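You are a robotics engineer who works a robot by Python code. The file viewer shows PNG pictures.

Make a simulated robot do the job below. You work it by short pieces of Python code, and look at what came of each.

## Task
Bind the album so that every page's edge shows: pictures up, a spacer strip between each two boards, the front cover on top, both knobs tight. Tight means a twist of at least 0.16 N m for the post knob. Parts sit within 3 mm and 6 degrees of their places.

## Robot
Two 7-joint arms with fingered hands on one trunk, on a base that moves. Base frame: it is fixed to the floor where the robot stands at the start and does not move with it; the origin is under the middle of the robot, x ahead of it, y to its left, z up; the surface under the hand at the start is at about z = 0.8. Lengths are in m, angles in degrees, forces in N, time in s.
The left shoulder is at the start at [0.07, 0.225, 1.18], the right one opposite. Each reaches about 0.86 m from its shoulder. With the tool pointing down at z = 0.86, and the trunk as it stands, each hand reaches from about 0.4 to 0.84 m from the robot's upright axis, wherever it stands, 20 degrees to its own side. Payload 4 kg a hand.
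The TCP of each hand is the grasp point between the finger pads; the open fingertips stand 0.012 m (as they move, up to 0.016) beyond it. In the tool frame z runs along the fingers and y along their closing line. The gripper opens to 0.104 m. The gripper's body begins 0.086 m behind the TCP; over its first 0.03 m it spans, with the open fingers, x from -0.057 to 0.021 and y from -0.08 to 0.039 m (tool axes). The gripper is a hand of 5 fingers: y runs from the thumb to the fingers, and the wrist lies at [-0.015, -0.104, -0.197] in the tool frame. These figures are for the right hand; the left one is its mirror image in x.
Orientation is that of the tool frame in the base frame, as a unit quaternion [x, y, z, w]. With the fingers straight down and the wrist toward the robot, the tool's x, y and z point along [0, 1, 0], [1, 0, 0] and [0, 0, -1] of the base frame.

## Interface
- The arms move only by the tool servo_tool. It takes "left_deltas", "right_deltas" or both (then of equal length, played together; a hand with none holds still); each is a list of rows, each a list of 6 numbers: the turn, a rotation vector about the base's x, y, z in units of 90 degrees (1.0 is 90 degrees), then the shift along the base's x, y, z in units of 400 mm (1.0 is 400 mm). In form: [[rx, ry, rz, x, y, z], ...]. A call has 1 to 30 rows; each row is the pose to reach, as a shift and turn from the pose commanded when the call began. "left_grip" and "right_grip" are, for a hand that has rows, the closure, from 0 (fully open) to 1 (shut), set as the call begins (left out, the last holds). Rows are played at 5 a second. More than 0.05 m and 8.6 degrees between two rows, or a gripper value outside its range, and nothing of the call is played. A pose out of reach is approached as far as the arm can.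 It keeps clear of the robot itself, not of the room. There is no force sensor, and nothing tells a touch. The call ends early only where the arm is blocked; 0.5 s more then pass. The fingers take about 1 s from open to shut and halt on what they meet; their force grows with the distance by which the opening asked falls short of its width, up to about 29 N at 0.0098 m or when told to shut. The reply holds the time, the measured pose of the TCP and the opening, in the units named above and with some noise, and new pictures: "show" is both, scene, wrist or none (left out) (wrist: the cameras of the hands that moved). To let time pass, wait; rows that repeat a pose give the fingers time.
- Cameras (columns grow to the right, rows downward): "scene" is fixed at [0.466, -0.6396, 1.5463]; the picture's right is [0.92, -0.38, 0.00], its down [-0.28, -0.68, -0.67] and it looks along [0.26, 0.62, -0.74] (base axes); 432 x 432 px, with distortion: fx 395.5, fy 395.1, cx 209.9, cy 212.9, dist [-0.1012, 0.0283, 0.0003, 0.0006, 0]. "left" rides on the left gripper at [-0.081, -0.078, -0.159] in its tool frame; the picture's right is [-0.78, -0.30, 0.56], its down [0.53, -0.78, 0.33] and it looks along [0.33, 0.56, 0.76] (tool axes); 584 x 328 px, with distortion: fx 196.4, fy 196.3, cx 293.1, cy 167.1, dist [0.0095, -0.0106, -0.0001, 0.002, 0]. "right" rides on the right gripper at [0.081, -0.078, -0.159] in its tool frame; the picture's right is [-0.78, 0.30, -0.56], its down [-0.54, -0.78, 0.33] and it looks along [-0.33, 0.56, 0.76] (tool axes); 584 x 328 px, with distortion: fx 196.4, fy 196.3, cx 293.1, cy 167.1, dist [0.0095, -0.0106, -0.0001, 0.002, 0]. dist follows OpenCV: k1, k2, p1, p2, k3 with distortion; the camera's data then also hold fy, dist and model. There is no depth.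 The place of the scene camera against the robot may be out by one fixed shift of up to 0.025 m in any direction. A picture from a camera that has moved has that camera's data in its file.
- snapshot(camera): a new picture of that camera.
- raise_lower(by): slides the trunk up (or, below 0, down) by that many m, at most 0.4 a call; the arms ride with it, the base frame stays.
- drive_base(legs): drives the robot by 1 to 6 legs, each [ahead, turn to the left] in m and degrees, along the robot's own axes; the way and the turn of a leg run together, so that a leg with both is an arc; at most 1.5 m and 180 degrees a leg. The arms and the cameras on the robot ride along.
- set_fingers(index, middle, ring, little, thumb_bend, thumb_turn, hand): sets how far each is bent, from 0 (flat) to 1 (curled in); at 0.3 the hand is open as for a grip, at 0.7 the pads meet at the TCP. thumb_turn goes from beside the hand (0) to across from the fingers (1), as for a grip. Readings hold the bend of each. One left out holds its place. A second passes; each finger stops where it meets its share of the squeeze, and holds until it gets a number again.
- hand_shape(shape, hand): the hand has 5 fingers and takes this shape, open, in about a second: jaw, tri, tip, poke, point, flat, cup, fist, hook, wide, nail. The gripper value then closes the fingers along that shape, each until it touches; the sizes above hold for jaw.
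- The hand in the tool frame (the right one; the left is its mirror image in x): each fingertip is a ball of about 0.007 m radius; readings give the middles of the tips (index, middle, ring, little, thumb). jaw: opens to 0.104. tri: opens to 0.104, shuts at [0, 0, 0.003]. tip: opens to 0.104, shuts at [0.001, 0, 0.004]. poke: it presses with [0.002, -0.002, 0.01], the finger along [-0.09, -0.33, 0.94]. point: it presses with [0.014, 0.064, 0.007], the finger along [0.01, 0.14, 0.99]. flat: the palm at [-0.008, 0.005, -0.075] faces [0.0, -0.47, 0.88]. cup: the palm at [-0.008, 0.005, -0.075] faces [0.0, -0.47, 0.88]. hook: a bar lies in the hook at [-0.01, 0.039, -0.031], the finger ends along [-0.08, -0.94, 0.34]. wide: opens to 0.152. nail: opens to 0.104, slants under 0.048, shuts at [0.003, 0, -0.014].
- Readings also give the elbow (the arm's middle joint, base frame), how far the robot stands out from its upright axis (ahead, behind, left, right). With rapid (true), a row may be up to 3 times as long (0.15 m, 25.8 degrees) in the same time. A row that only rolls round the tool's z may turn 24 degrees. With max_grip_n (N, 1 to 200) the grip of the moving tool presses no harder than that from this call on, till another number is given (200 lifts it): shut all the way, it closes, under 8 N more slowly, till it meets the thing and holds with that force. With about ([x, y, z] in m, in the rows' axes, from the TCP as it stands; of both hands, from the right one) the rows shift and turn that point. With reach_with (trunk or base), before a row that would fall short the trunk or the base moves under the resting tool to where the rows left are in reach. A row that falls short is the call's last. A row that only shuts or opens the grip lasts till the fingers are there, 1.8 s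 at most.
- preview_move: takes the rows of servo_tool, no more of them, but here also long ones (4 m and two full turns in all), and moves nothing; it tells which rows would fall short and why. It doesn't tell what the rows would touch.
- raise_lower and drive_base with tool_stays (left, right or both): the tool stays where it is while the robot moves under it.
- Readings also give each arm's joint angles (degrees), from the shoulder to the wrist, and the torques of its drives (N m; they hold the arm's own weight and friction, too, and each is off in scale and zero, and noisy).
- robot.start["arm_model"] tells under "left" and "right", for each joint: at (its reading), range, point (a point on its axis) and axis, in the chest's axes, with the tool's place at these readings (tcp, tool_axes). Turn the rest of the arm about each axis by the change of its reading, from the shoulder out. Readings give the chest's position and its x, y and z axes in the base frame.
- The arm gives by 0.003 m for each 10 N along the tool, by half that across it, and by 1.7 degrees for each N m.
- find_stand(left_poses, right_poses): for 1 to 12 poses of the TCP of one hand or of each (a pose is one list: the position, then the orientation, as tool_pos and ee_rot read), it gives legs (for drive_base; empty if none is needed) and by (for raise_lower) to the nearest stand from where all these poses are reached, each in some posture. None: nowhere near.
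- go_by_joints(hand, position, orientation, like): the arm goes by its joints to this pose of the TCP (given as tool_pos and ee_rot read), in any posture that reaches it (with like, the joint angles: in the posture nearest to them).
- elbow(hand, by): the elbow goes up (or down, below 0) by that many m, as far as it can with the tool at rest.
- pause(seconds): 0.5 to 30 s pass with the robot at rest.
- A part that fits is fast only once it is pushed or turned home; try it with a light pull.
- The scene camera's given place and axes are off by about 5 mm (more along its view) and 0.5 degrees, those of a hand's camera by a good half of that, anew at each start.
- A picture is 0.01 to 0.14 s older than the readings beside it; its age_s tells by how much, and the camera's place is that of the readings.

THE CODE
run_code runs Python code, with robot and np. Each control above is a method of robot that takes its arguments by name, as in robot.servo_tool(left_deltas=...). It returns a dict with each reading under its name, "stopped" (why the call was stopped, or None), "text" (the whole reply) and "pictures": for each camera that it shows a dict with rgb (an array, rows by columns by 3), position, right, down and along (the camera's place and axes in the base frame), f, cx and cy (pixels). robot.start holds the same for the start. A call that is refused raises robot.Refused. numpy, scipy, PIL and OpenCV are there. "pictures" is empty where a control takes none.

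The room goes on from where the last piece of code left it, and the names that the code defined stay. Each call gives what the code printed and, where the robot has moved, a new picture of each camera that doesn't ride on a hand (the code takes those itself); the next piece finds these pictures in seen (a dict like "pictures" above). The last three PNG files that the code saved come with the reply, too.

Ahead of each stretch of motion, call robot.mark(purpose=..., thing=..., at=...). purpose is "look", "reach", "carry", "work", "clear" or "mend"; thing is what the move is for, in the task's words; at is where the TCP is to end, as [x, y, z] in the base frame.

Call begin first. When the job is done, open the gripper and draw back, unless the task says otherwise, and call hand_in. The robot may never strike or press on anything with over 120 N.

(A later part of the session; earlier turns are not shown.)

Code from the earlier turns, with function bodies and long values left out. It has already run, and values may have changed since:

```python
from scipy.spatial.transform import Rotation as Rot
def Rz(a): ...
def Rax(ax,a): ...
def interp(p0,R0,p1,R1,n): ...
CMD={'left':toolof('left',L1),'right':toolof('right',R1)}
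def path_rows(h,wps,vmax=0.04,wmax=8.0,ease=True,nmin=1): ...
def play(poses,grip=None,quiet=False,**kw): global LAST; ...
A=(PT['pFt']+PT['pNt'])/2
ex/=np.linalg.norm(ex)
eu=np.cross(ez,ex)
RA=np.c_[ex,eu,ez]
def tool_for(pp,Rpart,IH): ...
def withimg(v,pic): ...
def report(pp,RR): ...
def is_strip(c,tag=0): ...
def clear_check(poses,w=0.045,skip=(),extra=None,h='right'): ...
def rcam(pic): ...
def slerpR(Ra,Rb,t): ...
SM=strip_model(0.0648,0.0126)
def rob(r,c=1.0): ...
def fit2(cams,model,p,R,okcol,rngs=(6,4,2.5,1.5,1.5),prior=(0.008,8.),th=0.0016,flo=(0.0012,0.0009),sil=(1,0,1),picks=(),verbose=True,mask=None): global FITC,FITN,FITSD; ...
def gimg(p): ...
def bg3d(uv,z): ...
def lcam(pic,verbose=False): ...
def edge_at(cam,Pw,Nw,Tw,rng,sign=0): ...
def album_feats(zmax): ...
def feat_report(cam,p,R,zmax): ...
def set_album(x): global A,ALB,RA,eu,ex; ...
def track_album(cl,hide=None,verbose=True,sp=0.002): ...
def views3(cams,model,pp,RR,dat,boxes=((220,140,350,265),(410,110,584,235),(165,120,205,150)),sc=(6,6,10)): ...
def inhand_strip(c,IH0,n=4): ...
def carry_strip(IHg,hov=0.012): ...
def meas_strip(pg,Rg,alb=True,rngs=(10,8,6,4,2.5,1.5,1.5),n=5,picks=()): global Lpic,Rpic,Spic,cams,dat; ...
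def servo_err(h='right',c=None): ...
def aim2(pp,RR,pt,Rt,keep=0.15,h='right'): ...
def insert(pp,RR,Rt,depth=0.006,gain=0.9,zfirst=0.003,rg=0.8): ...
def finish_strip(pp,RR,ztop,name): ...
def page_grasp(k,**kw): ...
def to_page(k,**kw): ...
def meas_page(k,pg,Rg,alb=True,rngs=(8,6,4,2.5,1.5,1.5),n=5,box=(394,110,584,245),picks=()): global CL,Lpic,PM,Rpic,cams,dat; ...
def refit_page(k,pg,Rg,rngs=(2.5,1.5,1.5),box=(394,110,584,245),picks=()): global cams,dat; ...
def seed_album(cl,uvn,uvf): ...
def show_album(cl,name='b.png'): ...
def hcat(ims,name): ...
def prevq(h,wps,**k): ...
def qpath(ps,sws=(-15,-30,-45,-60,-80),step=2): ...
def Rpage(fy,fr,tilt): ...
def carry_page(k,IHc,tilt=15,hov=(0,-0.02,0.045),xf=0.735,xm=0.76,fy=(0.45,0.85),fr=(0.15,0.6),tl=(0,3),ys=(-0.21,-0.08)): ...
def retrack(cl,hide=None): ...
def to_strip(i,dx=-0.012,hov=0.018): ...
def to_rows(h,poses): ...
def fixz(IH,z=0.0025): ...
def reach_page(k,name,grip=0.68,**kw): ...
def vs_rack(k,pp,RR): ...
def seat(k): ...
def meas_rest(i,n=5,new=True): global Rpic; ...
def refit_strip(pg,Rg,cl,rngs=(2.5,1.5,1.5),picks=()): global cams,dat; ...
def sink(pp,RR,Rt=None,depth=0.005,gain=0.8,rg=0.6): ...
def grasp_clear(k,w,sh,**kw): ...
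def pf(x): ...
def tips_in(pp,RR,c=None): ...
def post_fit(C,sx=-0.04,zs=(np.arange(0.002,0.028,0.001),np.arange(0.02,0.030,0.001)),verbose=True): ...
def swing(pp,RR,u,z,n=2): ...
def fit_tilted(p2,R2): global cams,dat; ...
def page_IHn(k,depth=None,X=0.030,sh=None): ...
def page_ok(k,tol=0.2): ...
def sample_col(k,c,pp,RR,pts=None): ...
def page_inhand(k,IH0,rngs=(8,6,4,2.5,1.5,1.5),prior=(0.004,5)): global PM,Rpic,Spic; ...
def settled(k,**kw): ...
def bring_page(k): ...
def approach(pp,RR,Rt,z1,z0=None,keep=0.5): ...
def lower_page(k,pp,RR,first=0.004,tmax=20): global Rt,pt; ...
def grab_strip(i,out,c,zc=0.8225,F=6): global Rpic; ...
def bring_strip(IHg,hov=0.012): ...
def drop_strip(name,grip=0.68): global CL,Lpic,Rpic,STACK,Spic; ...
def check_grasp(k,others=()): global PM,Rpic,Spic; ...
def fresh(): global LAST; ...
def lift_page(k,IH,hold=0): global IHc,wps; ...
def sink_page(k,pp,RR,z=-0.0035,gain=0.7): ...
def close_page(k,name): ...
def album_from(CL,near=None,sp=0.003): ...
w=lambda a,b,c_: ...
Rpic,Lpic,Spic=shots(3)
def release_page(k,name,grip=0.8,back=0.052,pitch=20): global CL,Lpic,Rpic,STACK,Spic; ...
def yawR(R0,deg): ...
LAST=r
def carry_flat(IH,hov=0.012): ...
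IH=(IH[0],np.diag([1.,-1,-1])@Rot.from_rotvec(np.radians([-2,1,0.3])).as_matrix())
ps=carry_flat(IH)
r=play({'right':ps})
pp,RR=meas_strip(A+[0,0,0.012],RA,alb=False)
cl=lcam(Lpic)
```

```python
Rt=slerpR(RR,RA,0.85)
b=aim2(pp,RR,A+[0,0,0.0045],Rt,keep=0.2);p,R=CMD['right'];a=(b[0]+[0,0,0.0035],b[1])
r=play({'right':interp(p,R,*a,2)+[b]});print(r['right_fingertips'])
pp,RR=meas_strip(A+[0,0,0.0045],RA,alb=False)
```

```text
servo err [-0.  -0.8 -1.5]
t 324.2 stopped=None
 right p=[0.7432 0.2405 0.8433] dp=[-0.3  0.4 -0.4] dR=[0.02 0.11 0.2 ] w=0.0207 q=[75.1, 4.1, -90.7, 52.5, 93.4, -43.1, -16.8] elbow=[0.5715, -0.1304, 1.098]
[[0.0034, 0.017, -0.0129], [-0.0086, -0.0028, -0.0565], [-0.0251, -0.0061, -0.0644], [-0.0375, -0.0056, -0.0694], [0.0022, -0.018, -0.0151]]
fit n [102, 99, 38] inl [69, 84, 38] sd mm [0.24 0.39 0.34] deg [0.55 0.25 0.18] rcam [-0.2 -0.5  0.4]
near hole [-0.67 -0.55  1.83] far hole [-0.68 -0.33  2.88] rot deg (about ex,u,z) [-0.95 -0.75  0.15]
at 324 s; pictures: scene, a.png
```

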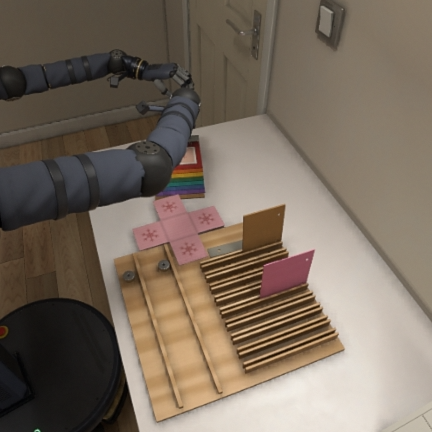

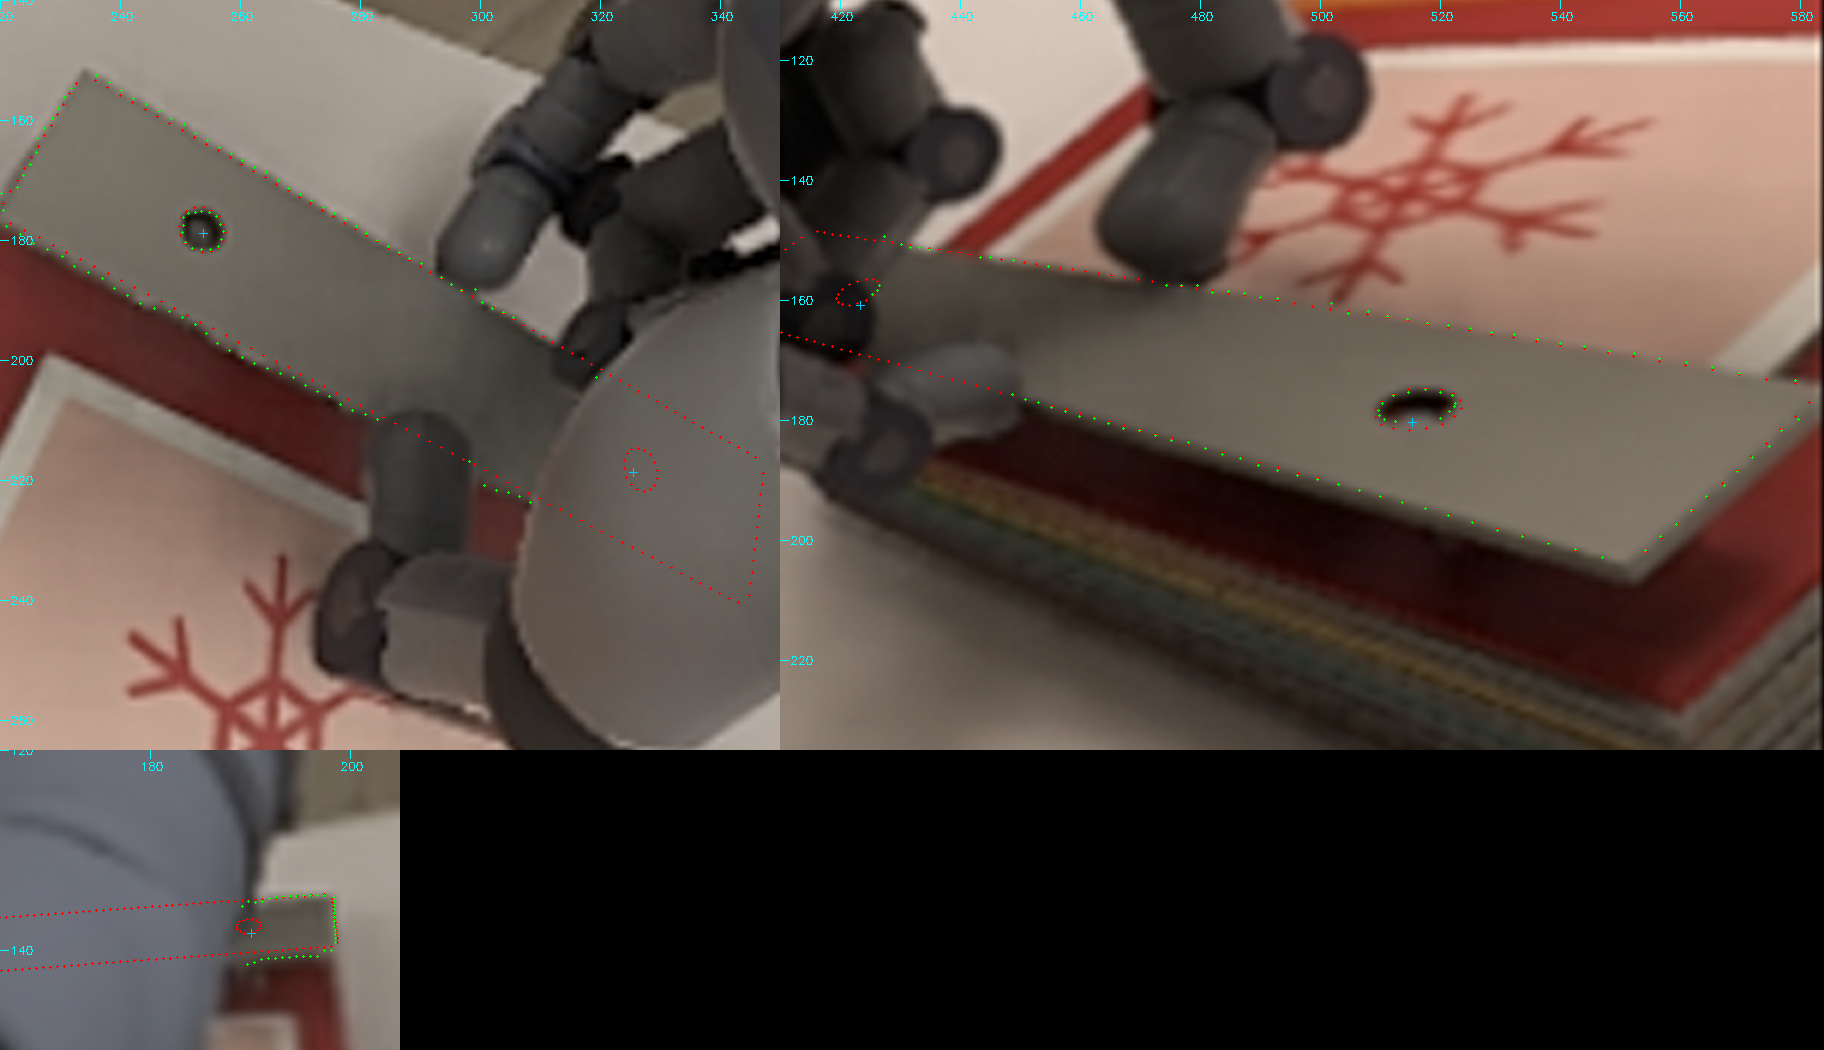

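```python
r=sink(pp,RR,gain=0.8,rg=0.7,depth=0.0045);print(r['right_fingertips'])
pp,RR=meas_strip(A+[0,0,-0.0045],RA,alb=False)
```

```text
t 325.3 stopped=None
 right p=[0.746  0.2411 0.8366] dp=[ 1.9  0.7 -0.3] dR=[-0.06 -0.08  0.29] w=0.0205 q=[75.5, 3.8, -92.3, 51.4, 96.6, -41.8, -18.5] elbow=[0.5718, -0.1256, 1.0953]
[[0.0034, 0.017, -0.0129], [-0.0086, -0.0028, -0.0565], [-0.0251, -0.0061, -0.0644], [-0.0375, -0.0056, -0.0694], [0.0022, -0.018, -0.0151]]
fit n [103, 109, 35] inl [95, 78, 35] sd mm [0.23 0.38 0.35] deg [0.58 0.27 0.16] rcam [-0.2 -0.4  0.2]
near hole [ 0.26  0.9  -2.93] far hole [ 0.26  1.06 -3.33] rot deg (about ex,u,z) [0.39 0.29 0.11]
at 325 s; pictures: scene, a.png
```

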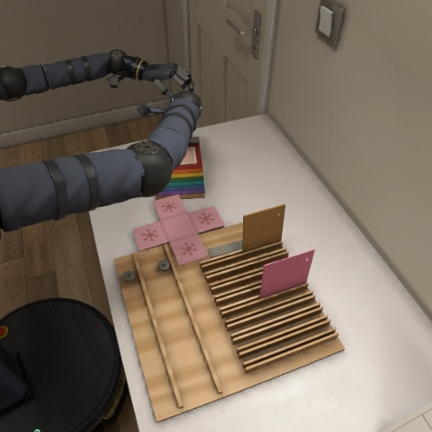

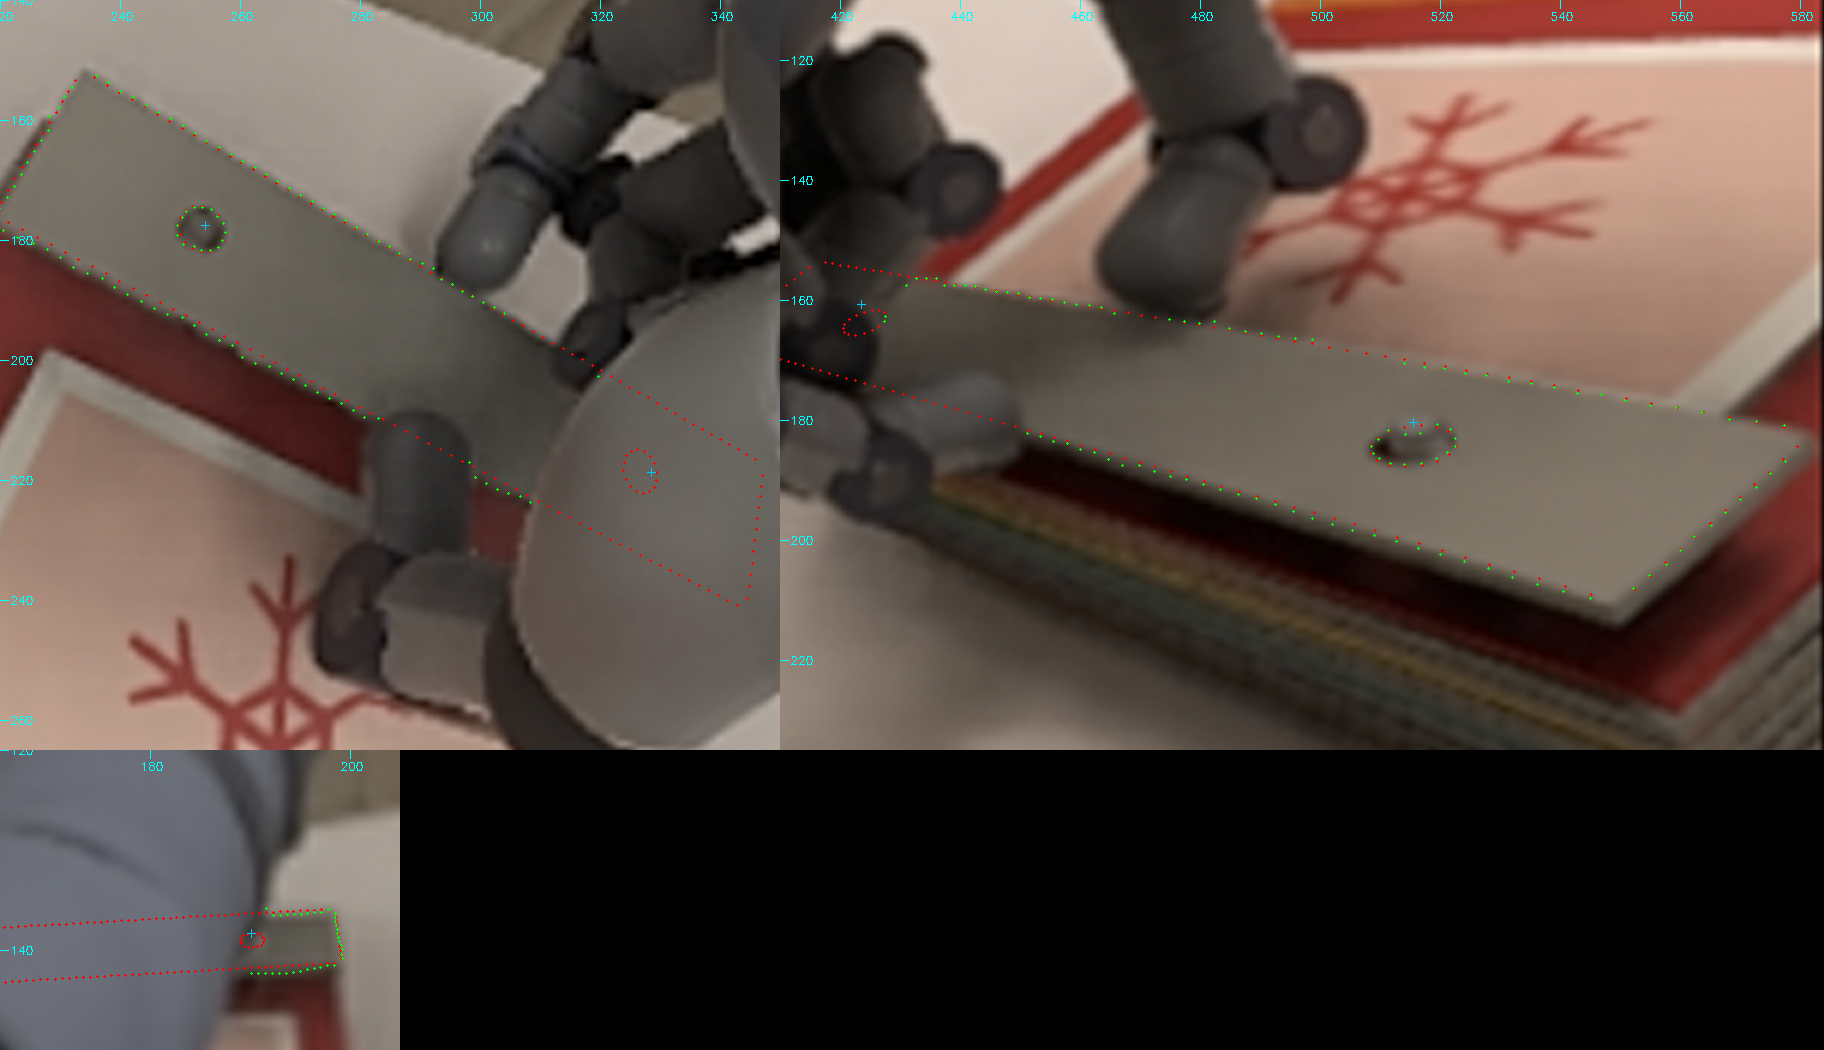

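```python
p,R=CMD['right'];sh=-0.0009*eu-0.0004*ex
r=play({'right':[(p+sh-[0,0,z],R) for z in(0.001,0.004,0.0065)]});print(r['right_fingertips'])
pp,RR=meas_strip(A+[0,0,-0.0095],RA,alb=False)
```

```text
t 326.4 stopped=None
 right p=[0.7459 0.2414 0.8338] dp=[2.5 1.8 3.4] dR=[0.07 0.02 0.29] w=0.0210 q=[74.9, 3.6, -92.0, 50.8, 96.5, -41.6, -19.2] elbow=[0.5741, -0.1281, 1.0906]
[[0.0024, 0.0167, -0.0145], [-0.0086, -0.0028, -0.0565], [-0.0251, -0.0061, -0.0644], [-0.0375, -0.0056, -0.0694], [0.0029, -0.019, -0.0152]]
fit n [100, 102, 35] inl [90, 74, 16] sd mm [0.24 0.43 0.41] deg [0.56 0.29 0.19] rcam [-1.4 -0.6  0.1]
near hole [-0.06  1.55 -5.49] far hole [-0.06  1.49 -5.27] rot deg (about ex,u,z) [ 0.29 -0.16 -0.04]
at 326 s; pictures: scene, a.png
```

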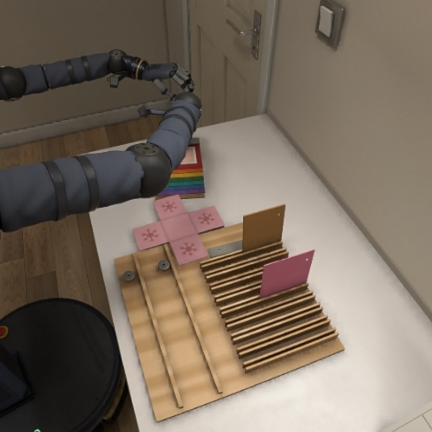

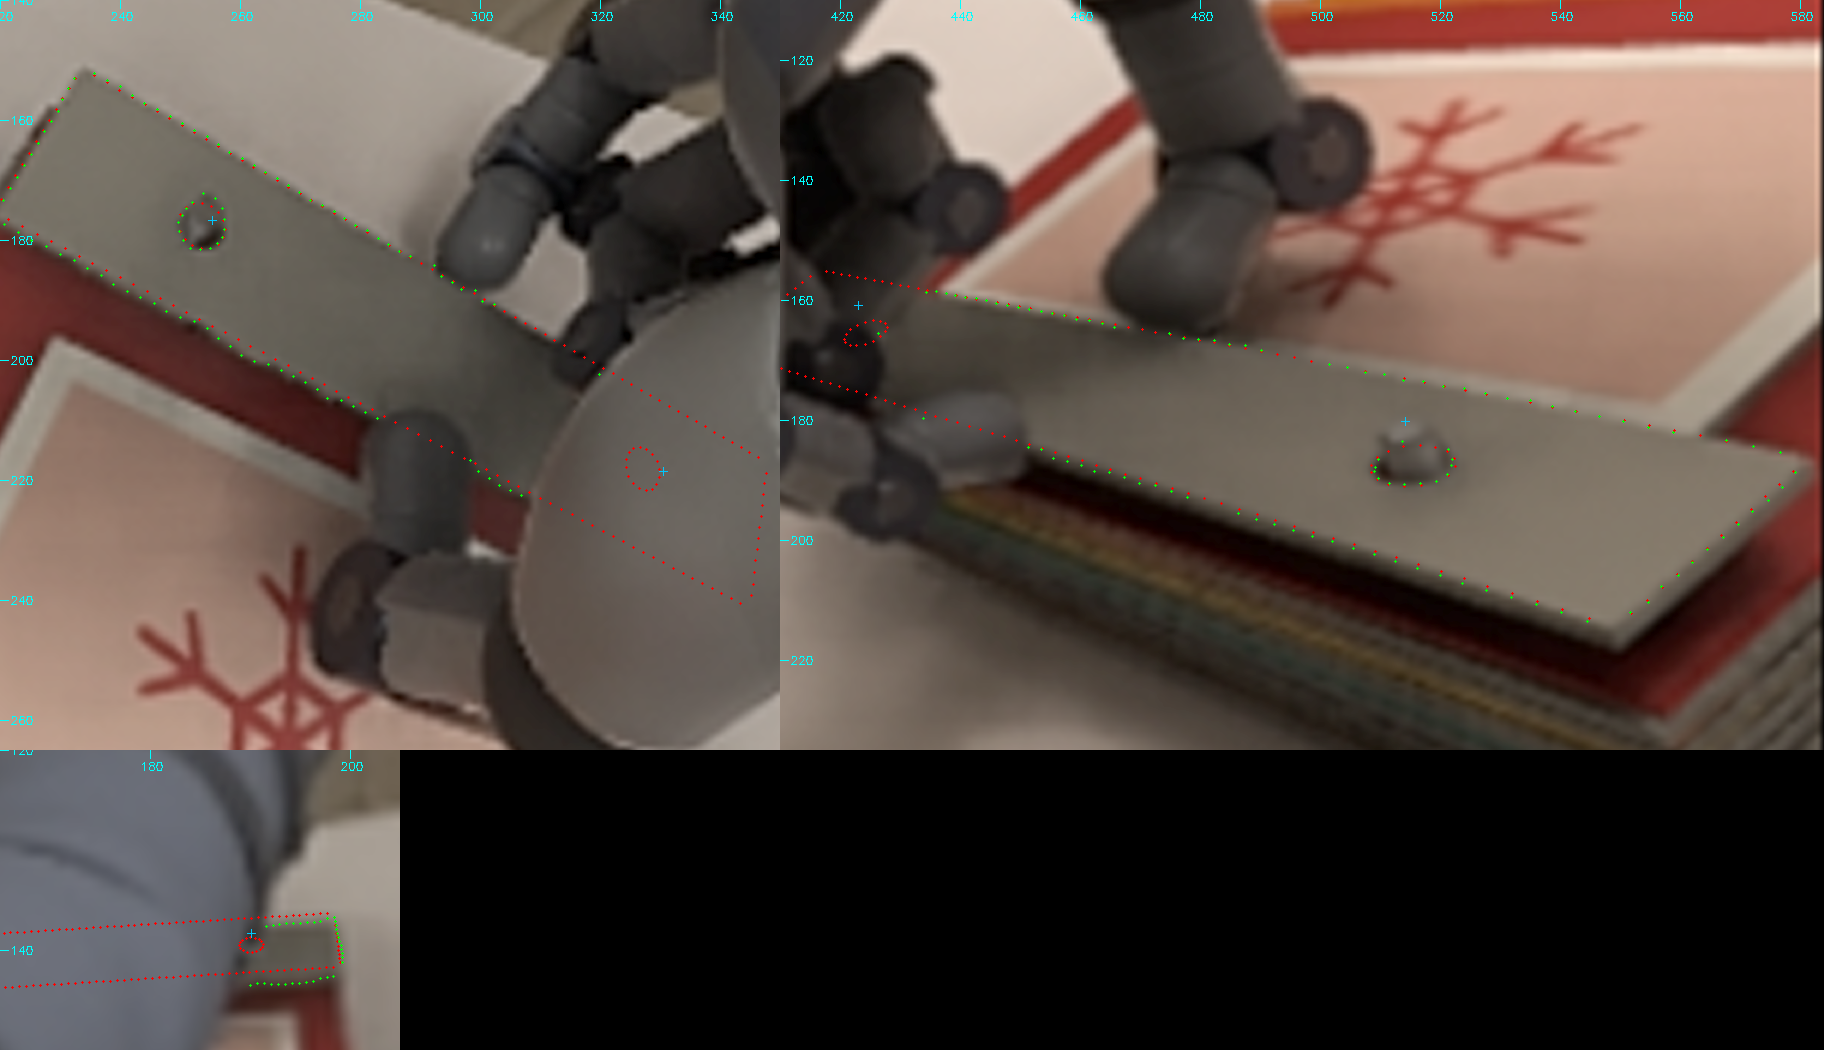

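```python
print(LAST['right_joint torques'])
p,R=CMD['right'];robot.mark(purpose='mend',thing='spacer strip 8',at=p.tolist())
r=play({'right':[(p+[0,0,0.0026]-0.0003*eu+0.0004*ex,R)]});print(r['right_fingertips'],r['right_joint torques'])
pp,RR=meas_strip(pp-0.001*eu,RR,alb=False)
```

```text
[17.43, -1.01, 4.91, 0.89, -0.22, 0.52, -0.05]
t 326.8 stopped=None
 right p=[0.7459 0.2414 0.8339] dp=[2.2 2.2 0.9] dR=[0.07 0.02 0.29] w=0.0210 q=[75.0, 3.6, -92.0, 50.8, 96.4, -41.6, -19.1] elbow=[0.5704, -0.1255, 1.093]
[[0.0024, 0.0167, -0.0145], [-0.0086, -0.0028, -0.0565], [-0.0251, -0.0061, -0.0644], [-0.0375, -0.0056, -0.0694], [0.0029, -0.019, -0.0152]] [19.42, -0.86, 5.79, 0.98, -0.11, 0.54, 0.03]
fit n [100, 102, 34] inl [89, 82, 22] sd mm [0.24 0.44 0.44] deg [0.55 0.31 0.19] rcam [-1.5 -0.3  0.1]
near hole [-0.06  1.34 -5.34] far hole [-0.06  1.23 -5.56] rot deg (about ex,u,z) [-0.38  0.16 -0.07]
at 327 s; pictures: scene, a.png
```

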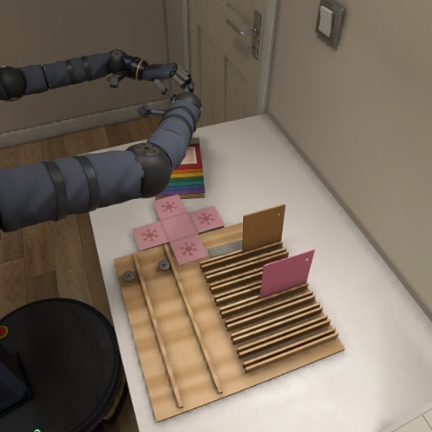

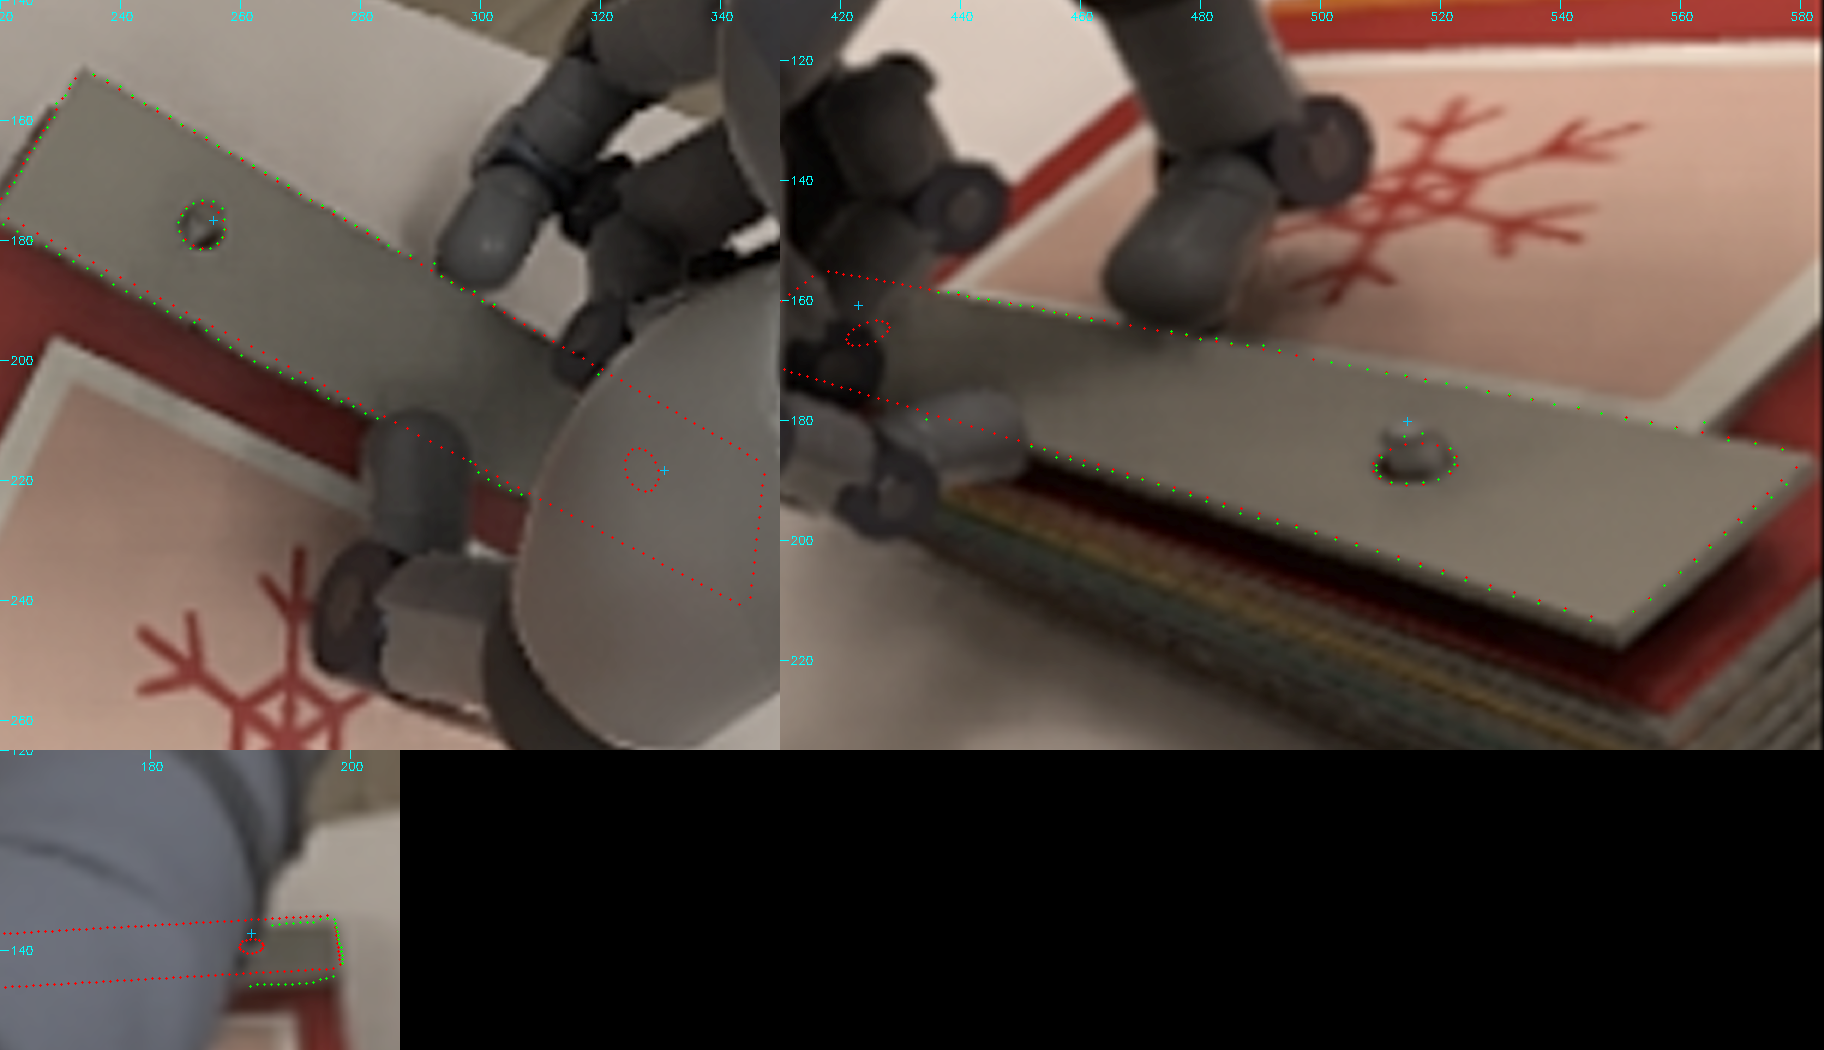

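```python
p,R=CMD['right']
r=play({'right':[(p-0.0015*eu-[0,0,0.0002],R)]});print(r['right_fingertips'],r['right_joint torques'])
pp,RR=meas_strip(pp-0.001*eu,RR,alb=False)
```

```text
t 327.4 stopped=None
 right p=[0.7455 0.2409 0.834 ] dp=[2.2 3.1 1.2] dR=[0.07 0.02 0.29] w=0.0209 q=[75.0, 3.9, -92.1, 51.3, 96.3, -41.6, -18.8] elbow=[0.5711, -0.128, 1.0918]
[[0.003, 0.0181, -0.0128], [-0.0086, -0.0028, -0.0565], [-0.0251, -0.0061, -0.0644], [-0.0375, -0.0056, -0.0694], [0.0029, -0.019, -0.0152]] [18.95, -0.86, 4.98, 1.12, -0.05, 0.34, 0.04]
fit n [97, 99, 34] inl [88, 90, 24] sd mm [0.24 0.44 0.44] deg [0.54 0.31 0.19] rcam [-1.3 -0.2 -0.1]
near hole [ 0.07  0.71 -5.19] far hole [ 0.07  0.56 -5.33] rot deg (about ex,u,z) [-1.07  0.1  -0.11]
at 328 s; pictures: scene, a.png
```

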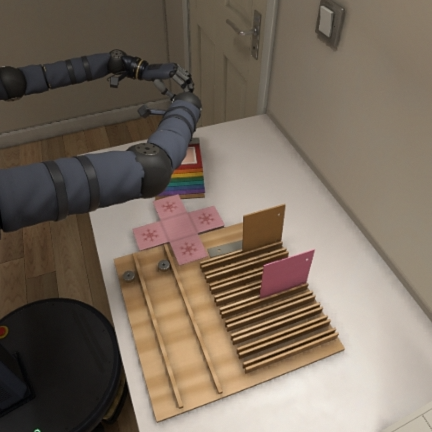

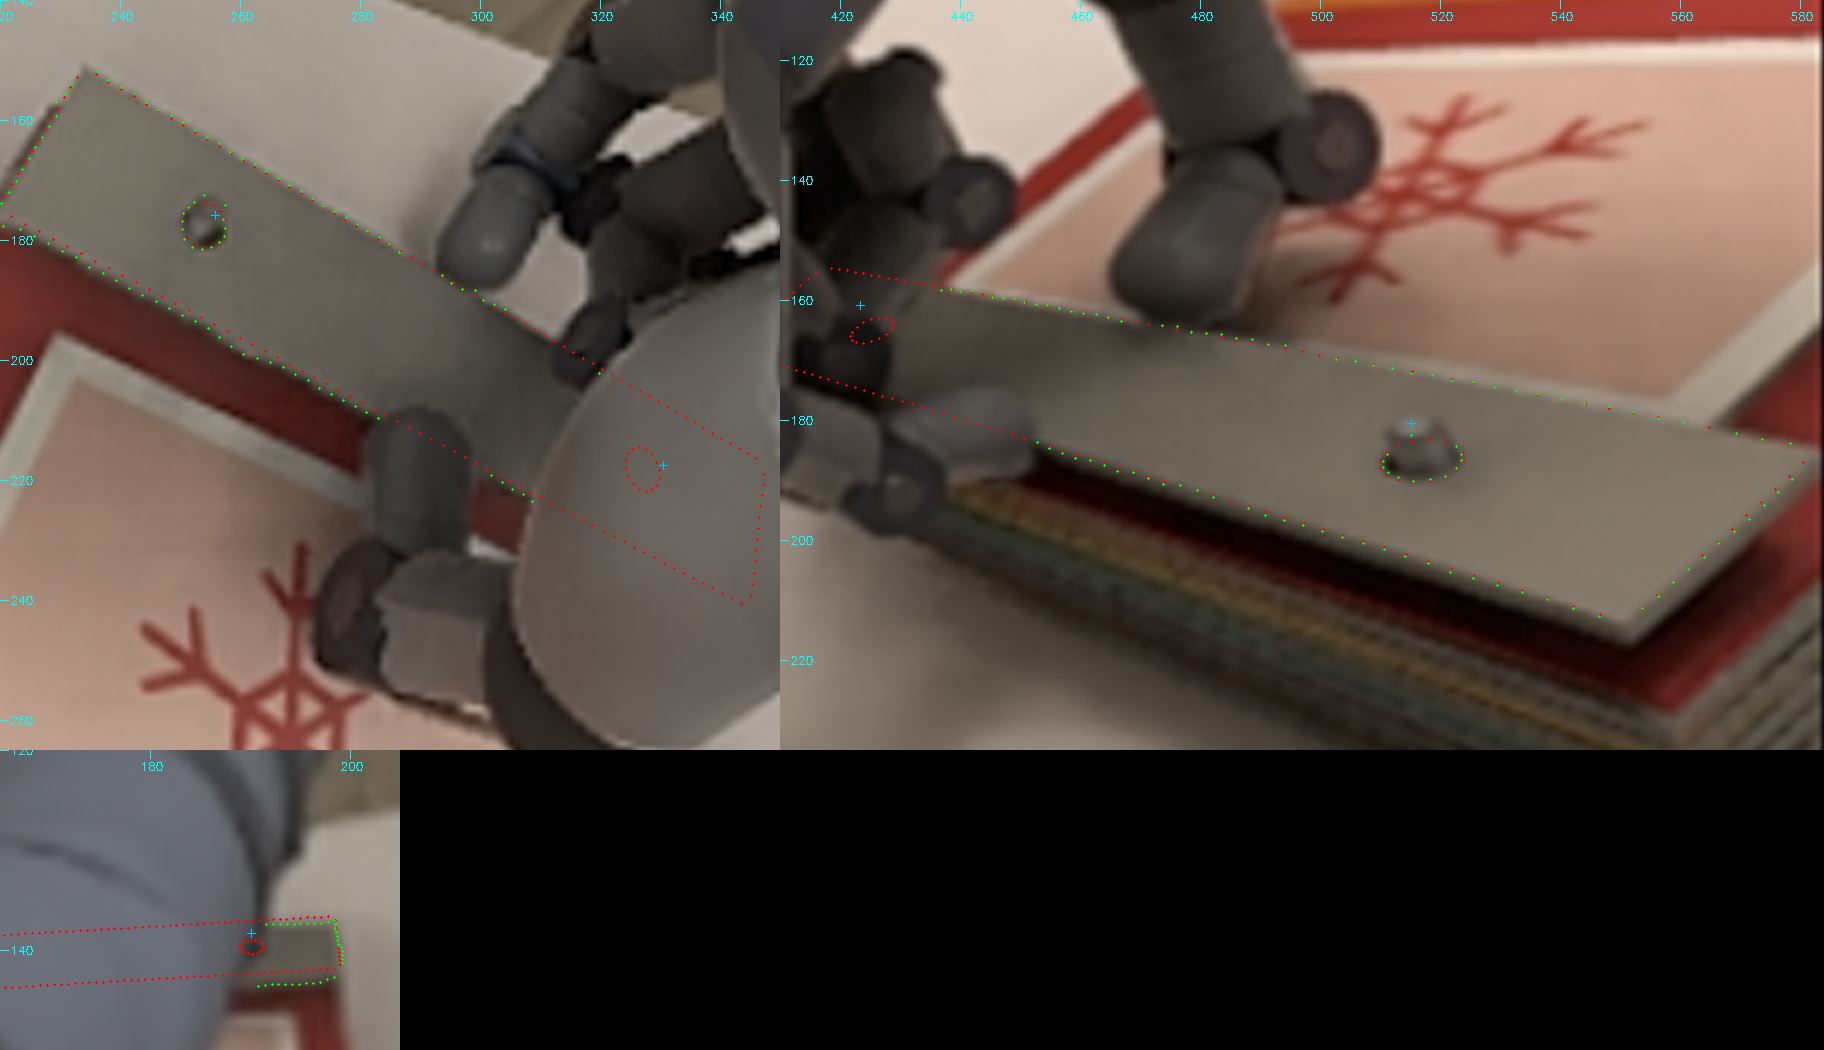

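```python
p,R=CMD['right'];sh=-0.0008*eu-0.0009*ex
r=play({'right':[(p+sh,R),(p+sh-[0,0,0.0012],R)]});print(r['right_fingertips'],r['right_joint torques'])
pp,RR=meas_strip(pp-0.0005*eu-[0,0,0.001],RR,alb=False)
```

```text
t 328.2 stopped=None
 right p=[0.7441 0.2387 0.8315] dp=[ 1.9  1.4 -0.1] dR=[0.09 0.13 0.29] w=0.0206 q=[74.9, 4.3, -92.3, 52.1, 95.9, -41.3, -18.3] elbow=[0.5724, -0.1321, 1.0917]
[[0.003, 0.0181, -0.0128], [-0.0086, -0.0028, -0.0565], [-0.0251, -0.0061, -0.0644], [-0.0375, -0.0056, -0.0694], [0.0023, -0.0188, -0.0151]] [18.82, -1.08, 5.95, 0.66, 0.19, 0.41, -0.04]
fit n [95, 97, 33] inl [82, 79, 32] sd mm [0.24 0.41 0.41] deg [0.62 0.31 0.19] rcam [-0.4 -0.5  0.5]
near hole [ -0.27  -1.4  -10.87] far hole [-0.45 -1.51 -5.58] rot deg (about ex,u,z) [-2.21 -3.79 -0.15]
at 328 s; pictures: scene, a.png
```

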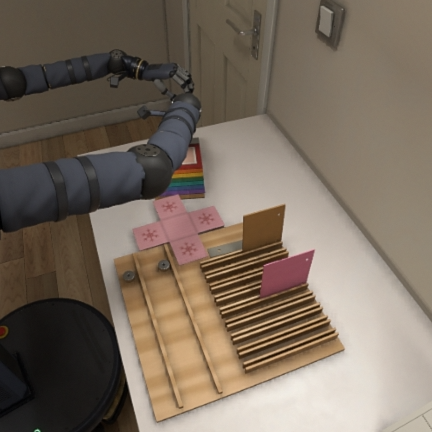

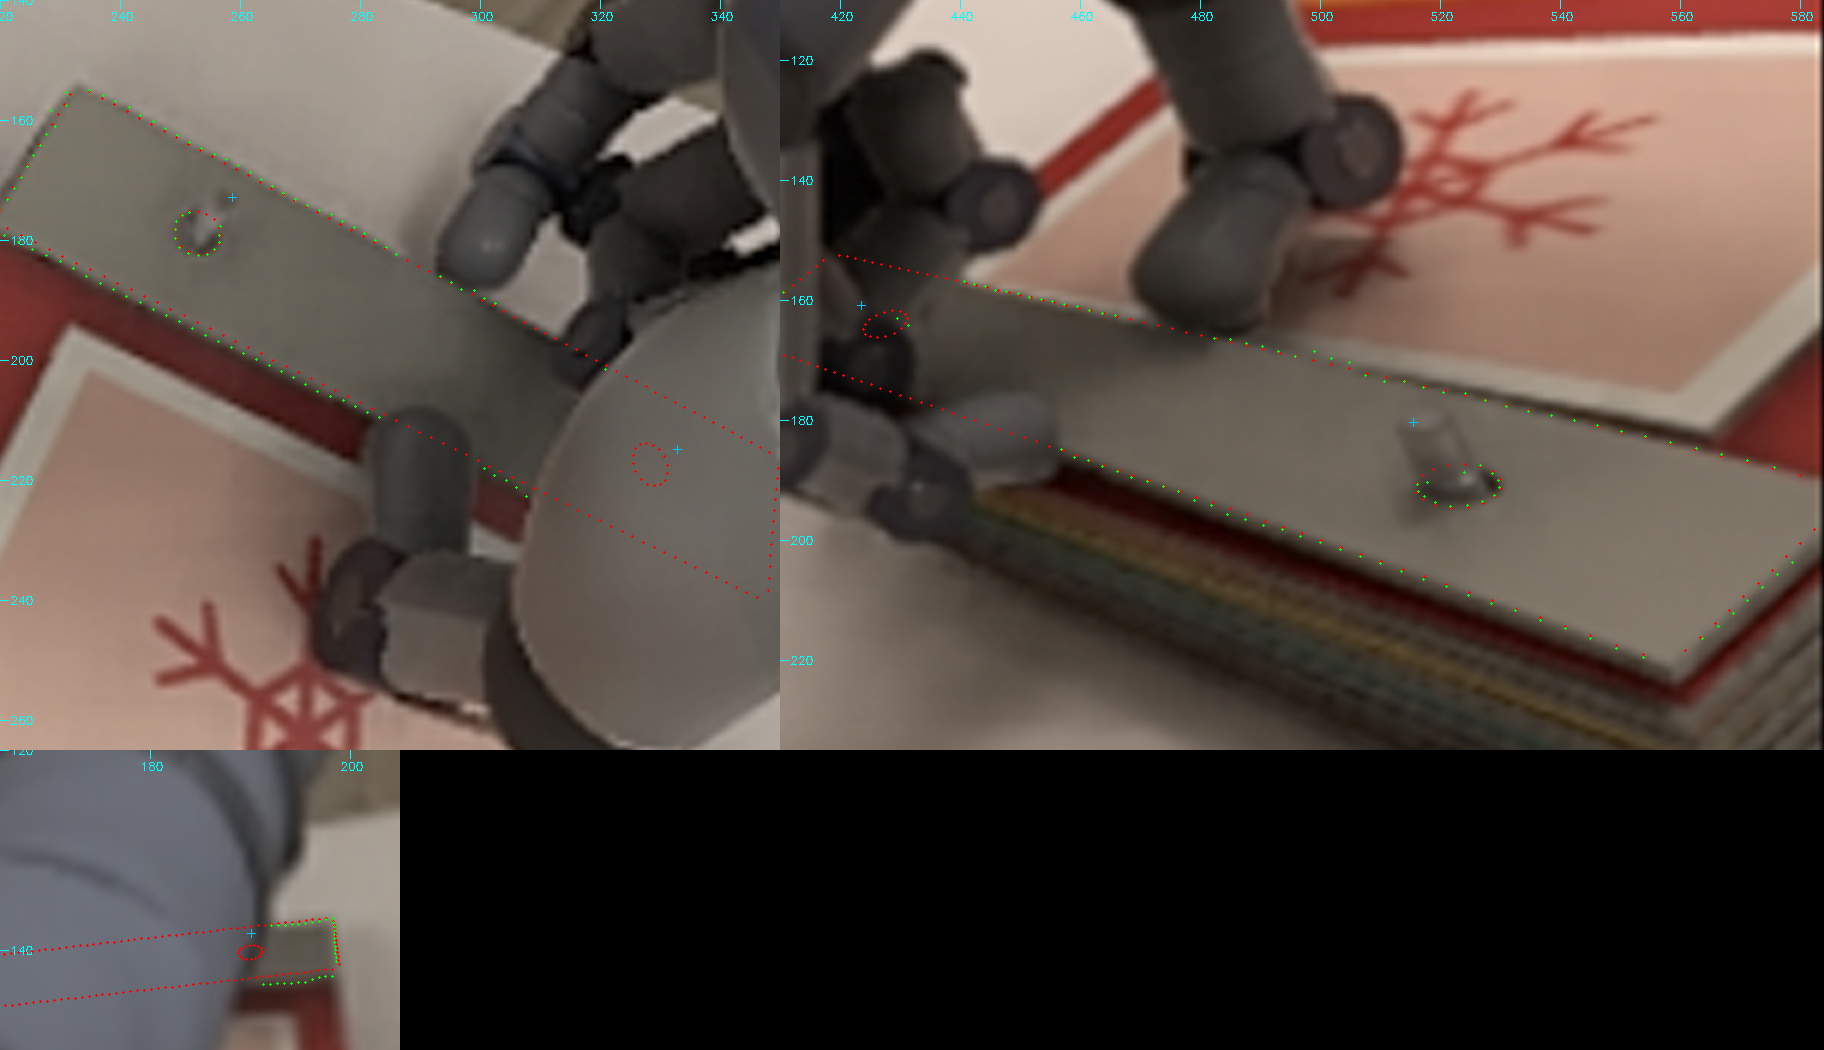

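```python
p,R=CMD['right']
r=play({'right':[(p+0.0006*eu-[0,0,0.0012],R),(p+0.0013*eu-[0,0,0.002],R)]});print(r['right_fingertips'],r['right_joint torques'])
pp,RR=meas_strip(pp+0.0008*eu-[0,0,0.0018],RR,alb=False)
```

```text
t 329.0 stopped=None
 right p=[0.7434 0.2394 0.8296] dp=[0.9 0.9 0. ] dR=[-0.02  0.15  0.3 ] w=0.0204 q=[74.7, 3.9, -92.1, 51.3, 96.1, -41.4, -18.8] elbow=[0.5709, -0.1269, 1.0896]
[[0.003, 0.0181, -0.0128], [-0.0086, -0.0028, -0.0565], [-0.0251, -0.0061, -0.0644], [-0.0375, -0.0056, -0.0694], [0.0029, -0.019, -0.0149]] [19.77, -1.4, 6.77, 1.0, 0.17, 0.63, -0.06]
fit n [98, 98, 35] inl [80, 92, 23] sd mm [0.24 0.39 0.4 ] deg [0.6  0.3  0.18] rcam [-0.8 -1.1  0.3]
near hole [ -0.19  -0.35 -13.46] far hole [-0.54 -0.31 -5.95] rot deg (about ex,u,z) [-2.58 -5.39 -0.09]
at 329 s; pictures: scene, a.png
```

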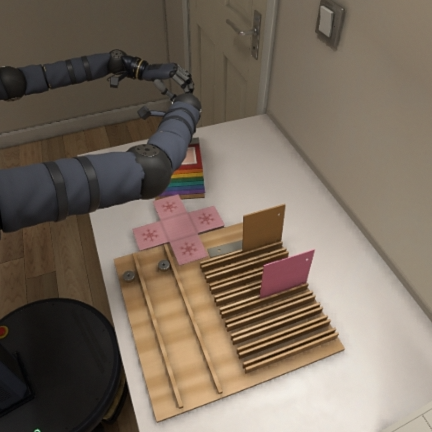

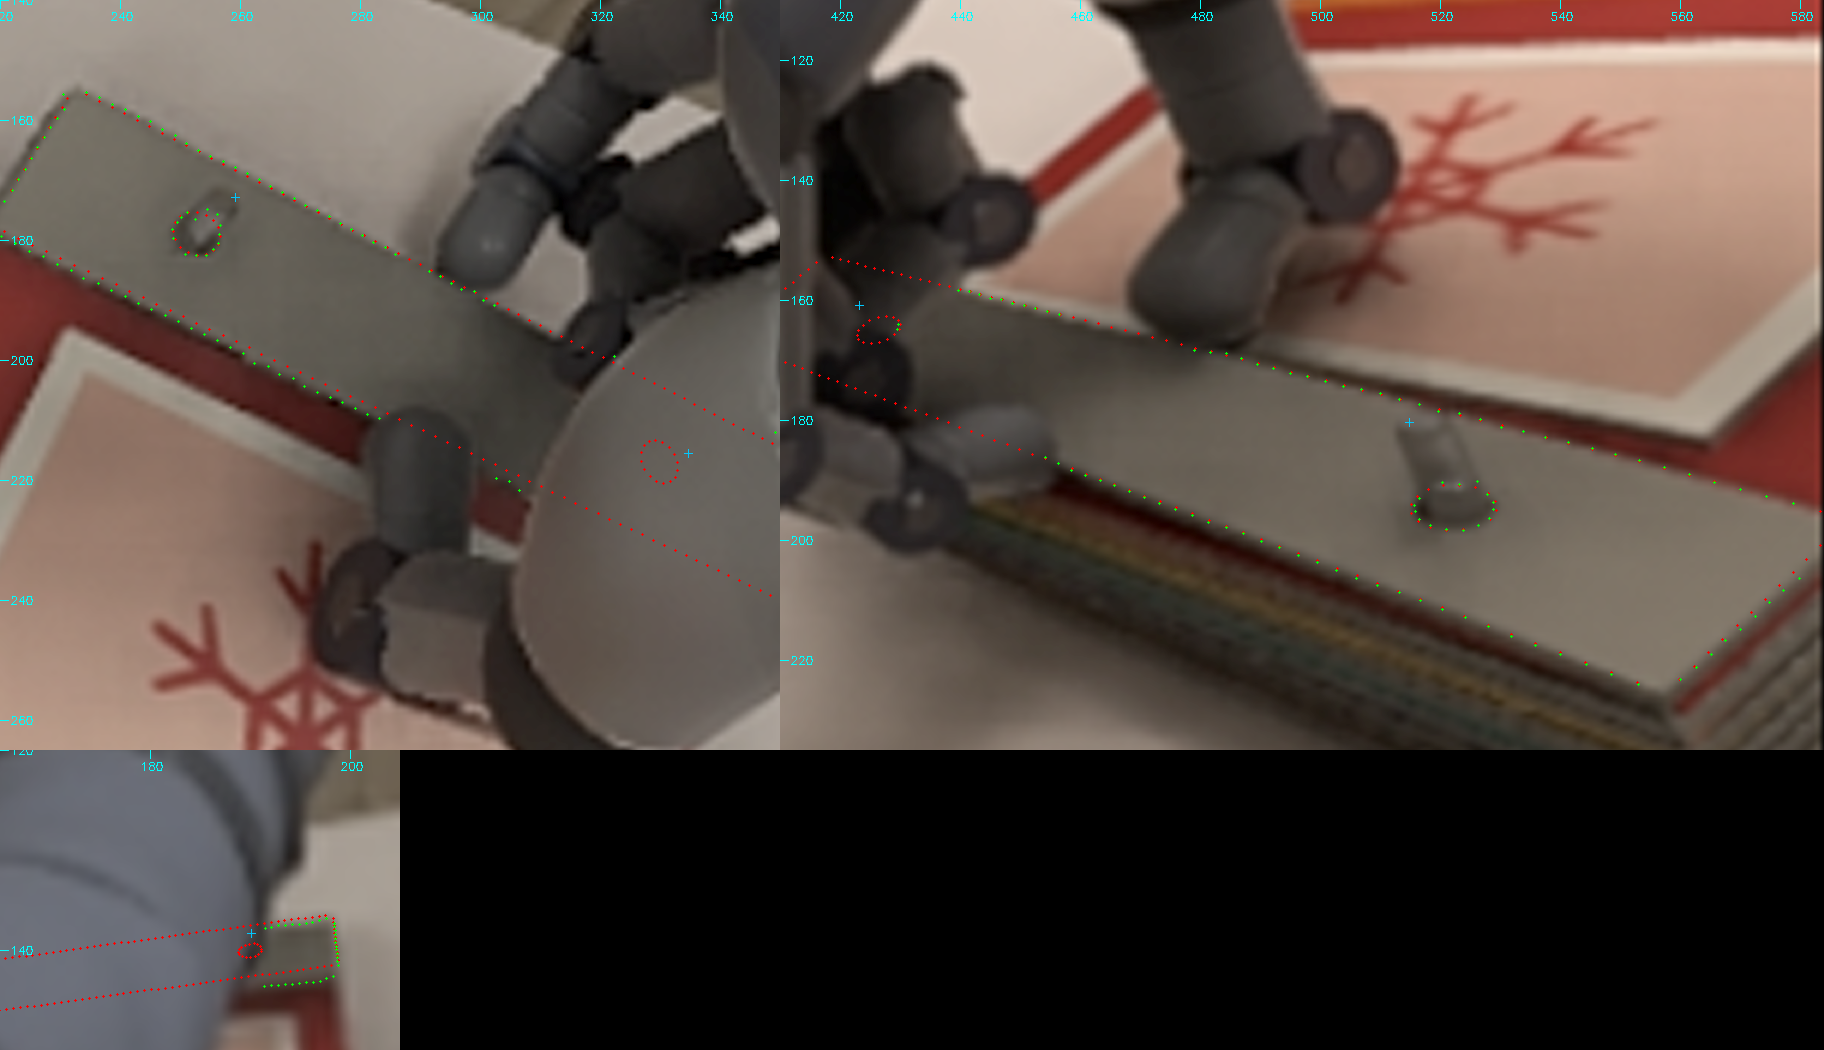

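```python
p,R=CMD['right']
r=play({'right':[(p+0.0002*ex-[0,0,0.0022],R)]});print(r['right_fingertips'],r['right_joint torques'])
pp,RR=meas_strip(pp-[0,0,0.0015],Rax(eu,1.5)@RR,alb=False)
```

```text
t 329.6 stopped=None
 right p=[0.744  0.2382 0.8273] dp=[ 1.3 -0.3 -0.1] dR=[0.09 0.13 0.29] w=0.0205 q=[74.4, 3.7, -92.0, 50.8, 96.1, -41.3, -19.2] elbow=[0.571, -0.1292, 1.088]
[[0.0022, 0.0171, -0.013], [-0.0086, -0.0028, -0.0565], [-0.0251, -0.0061, -0.0644], [-0.0375, -0.0056, -0.0694], [0.0013, -0.0188, -0.015]] [20.16, -1.48, 6.3, 0.82, 0.11, 0.71, -0.01]
fit n [96, 99, 32] inl [94, 91, 32] sd mm [0.23 0.42 0.44] deg [0.56 0.33 0.19] rcam [-0.4 -0.3  0.2]
near hole [ -0.59   0.74 -12.55] far hole [ -0.62  -0.51 -10.68] rot deg (about ex,u,z) [-1.14 -1.33 -0.9 ]
at 330 s; pictures: scene, a.png
```

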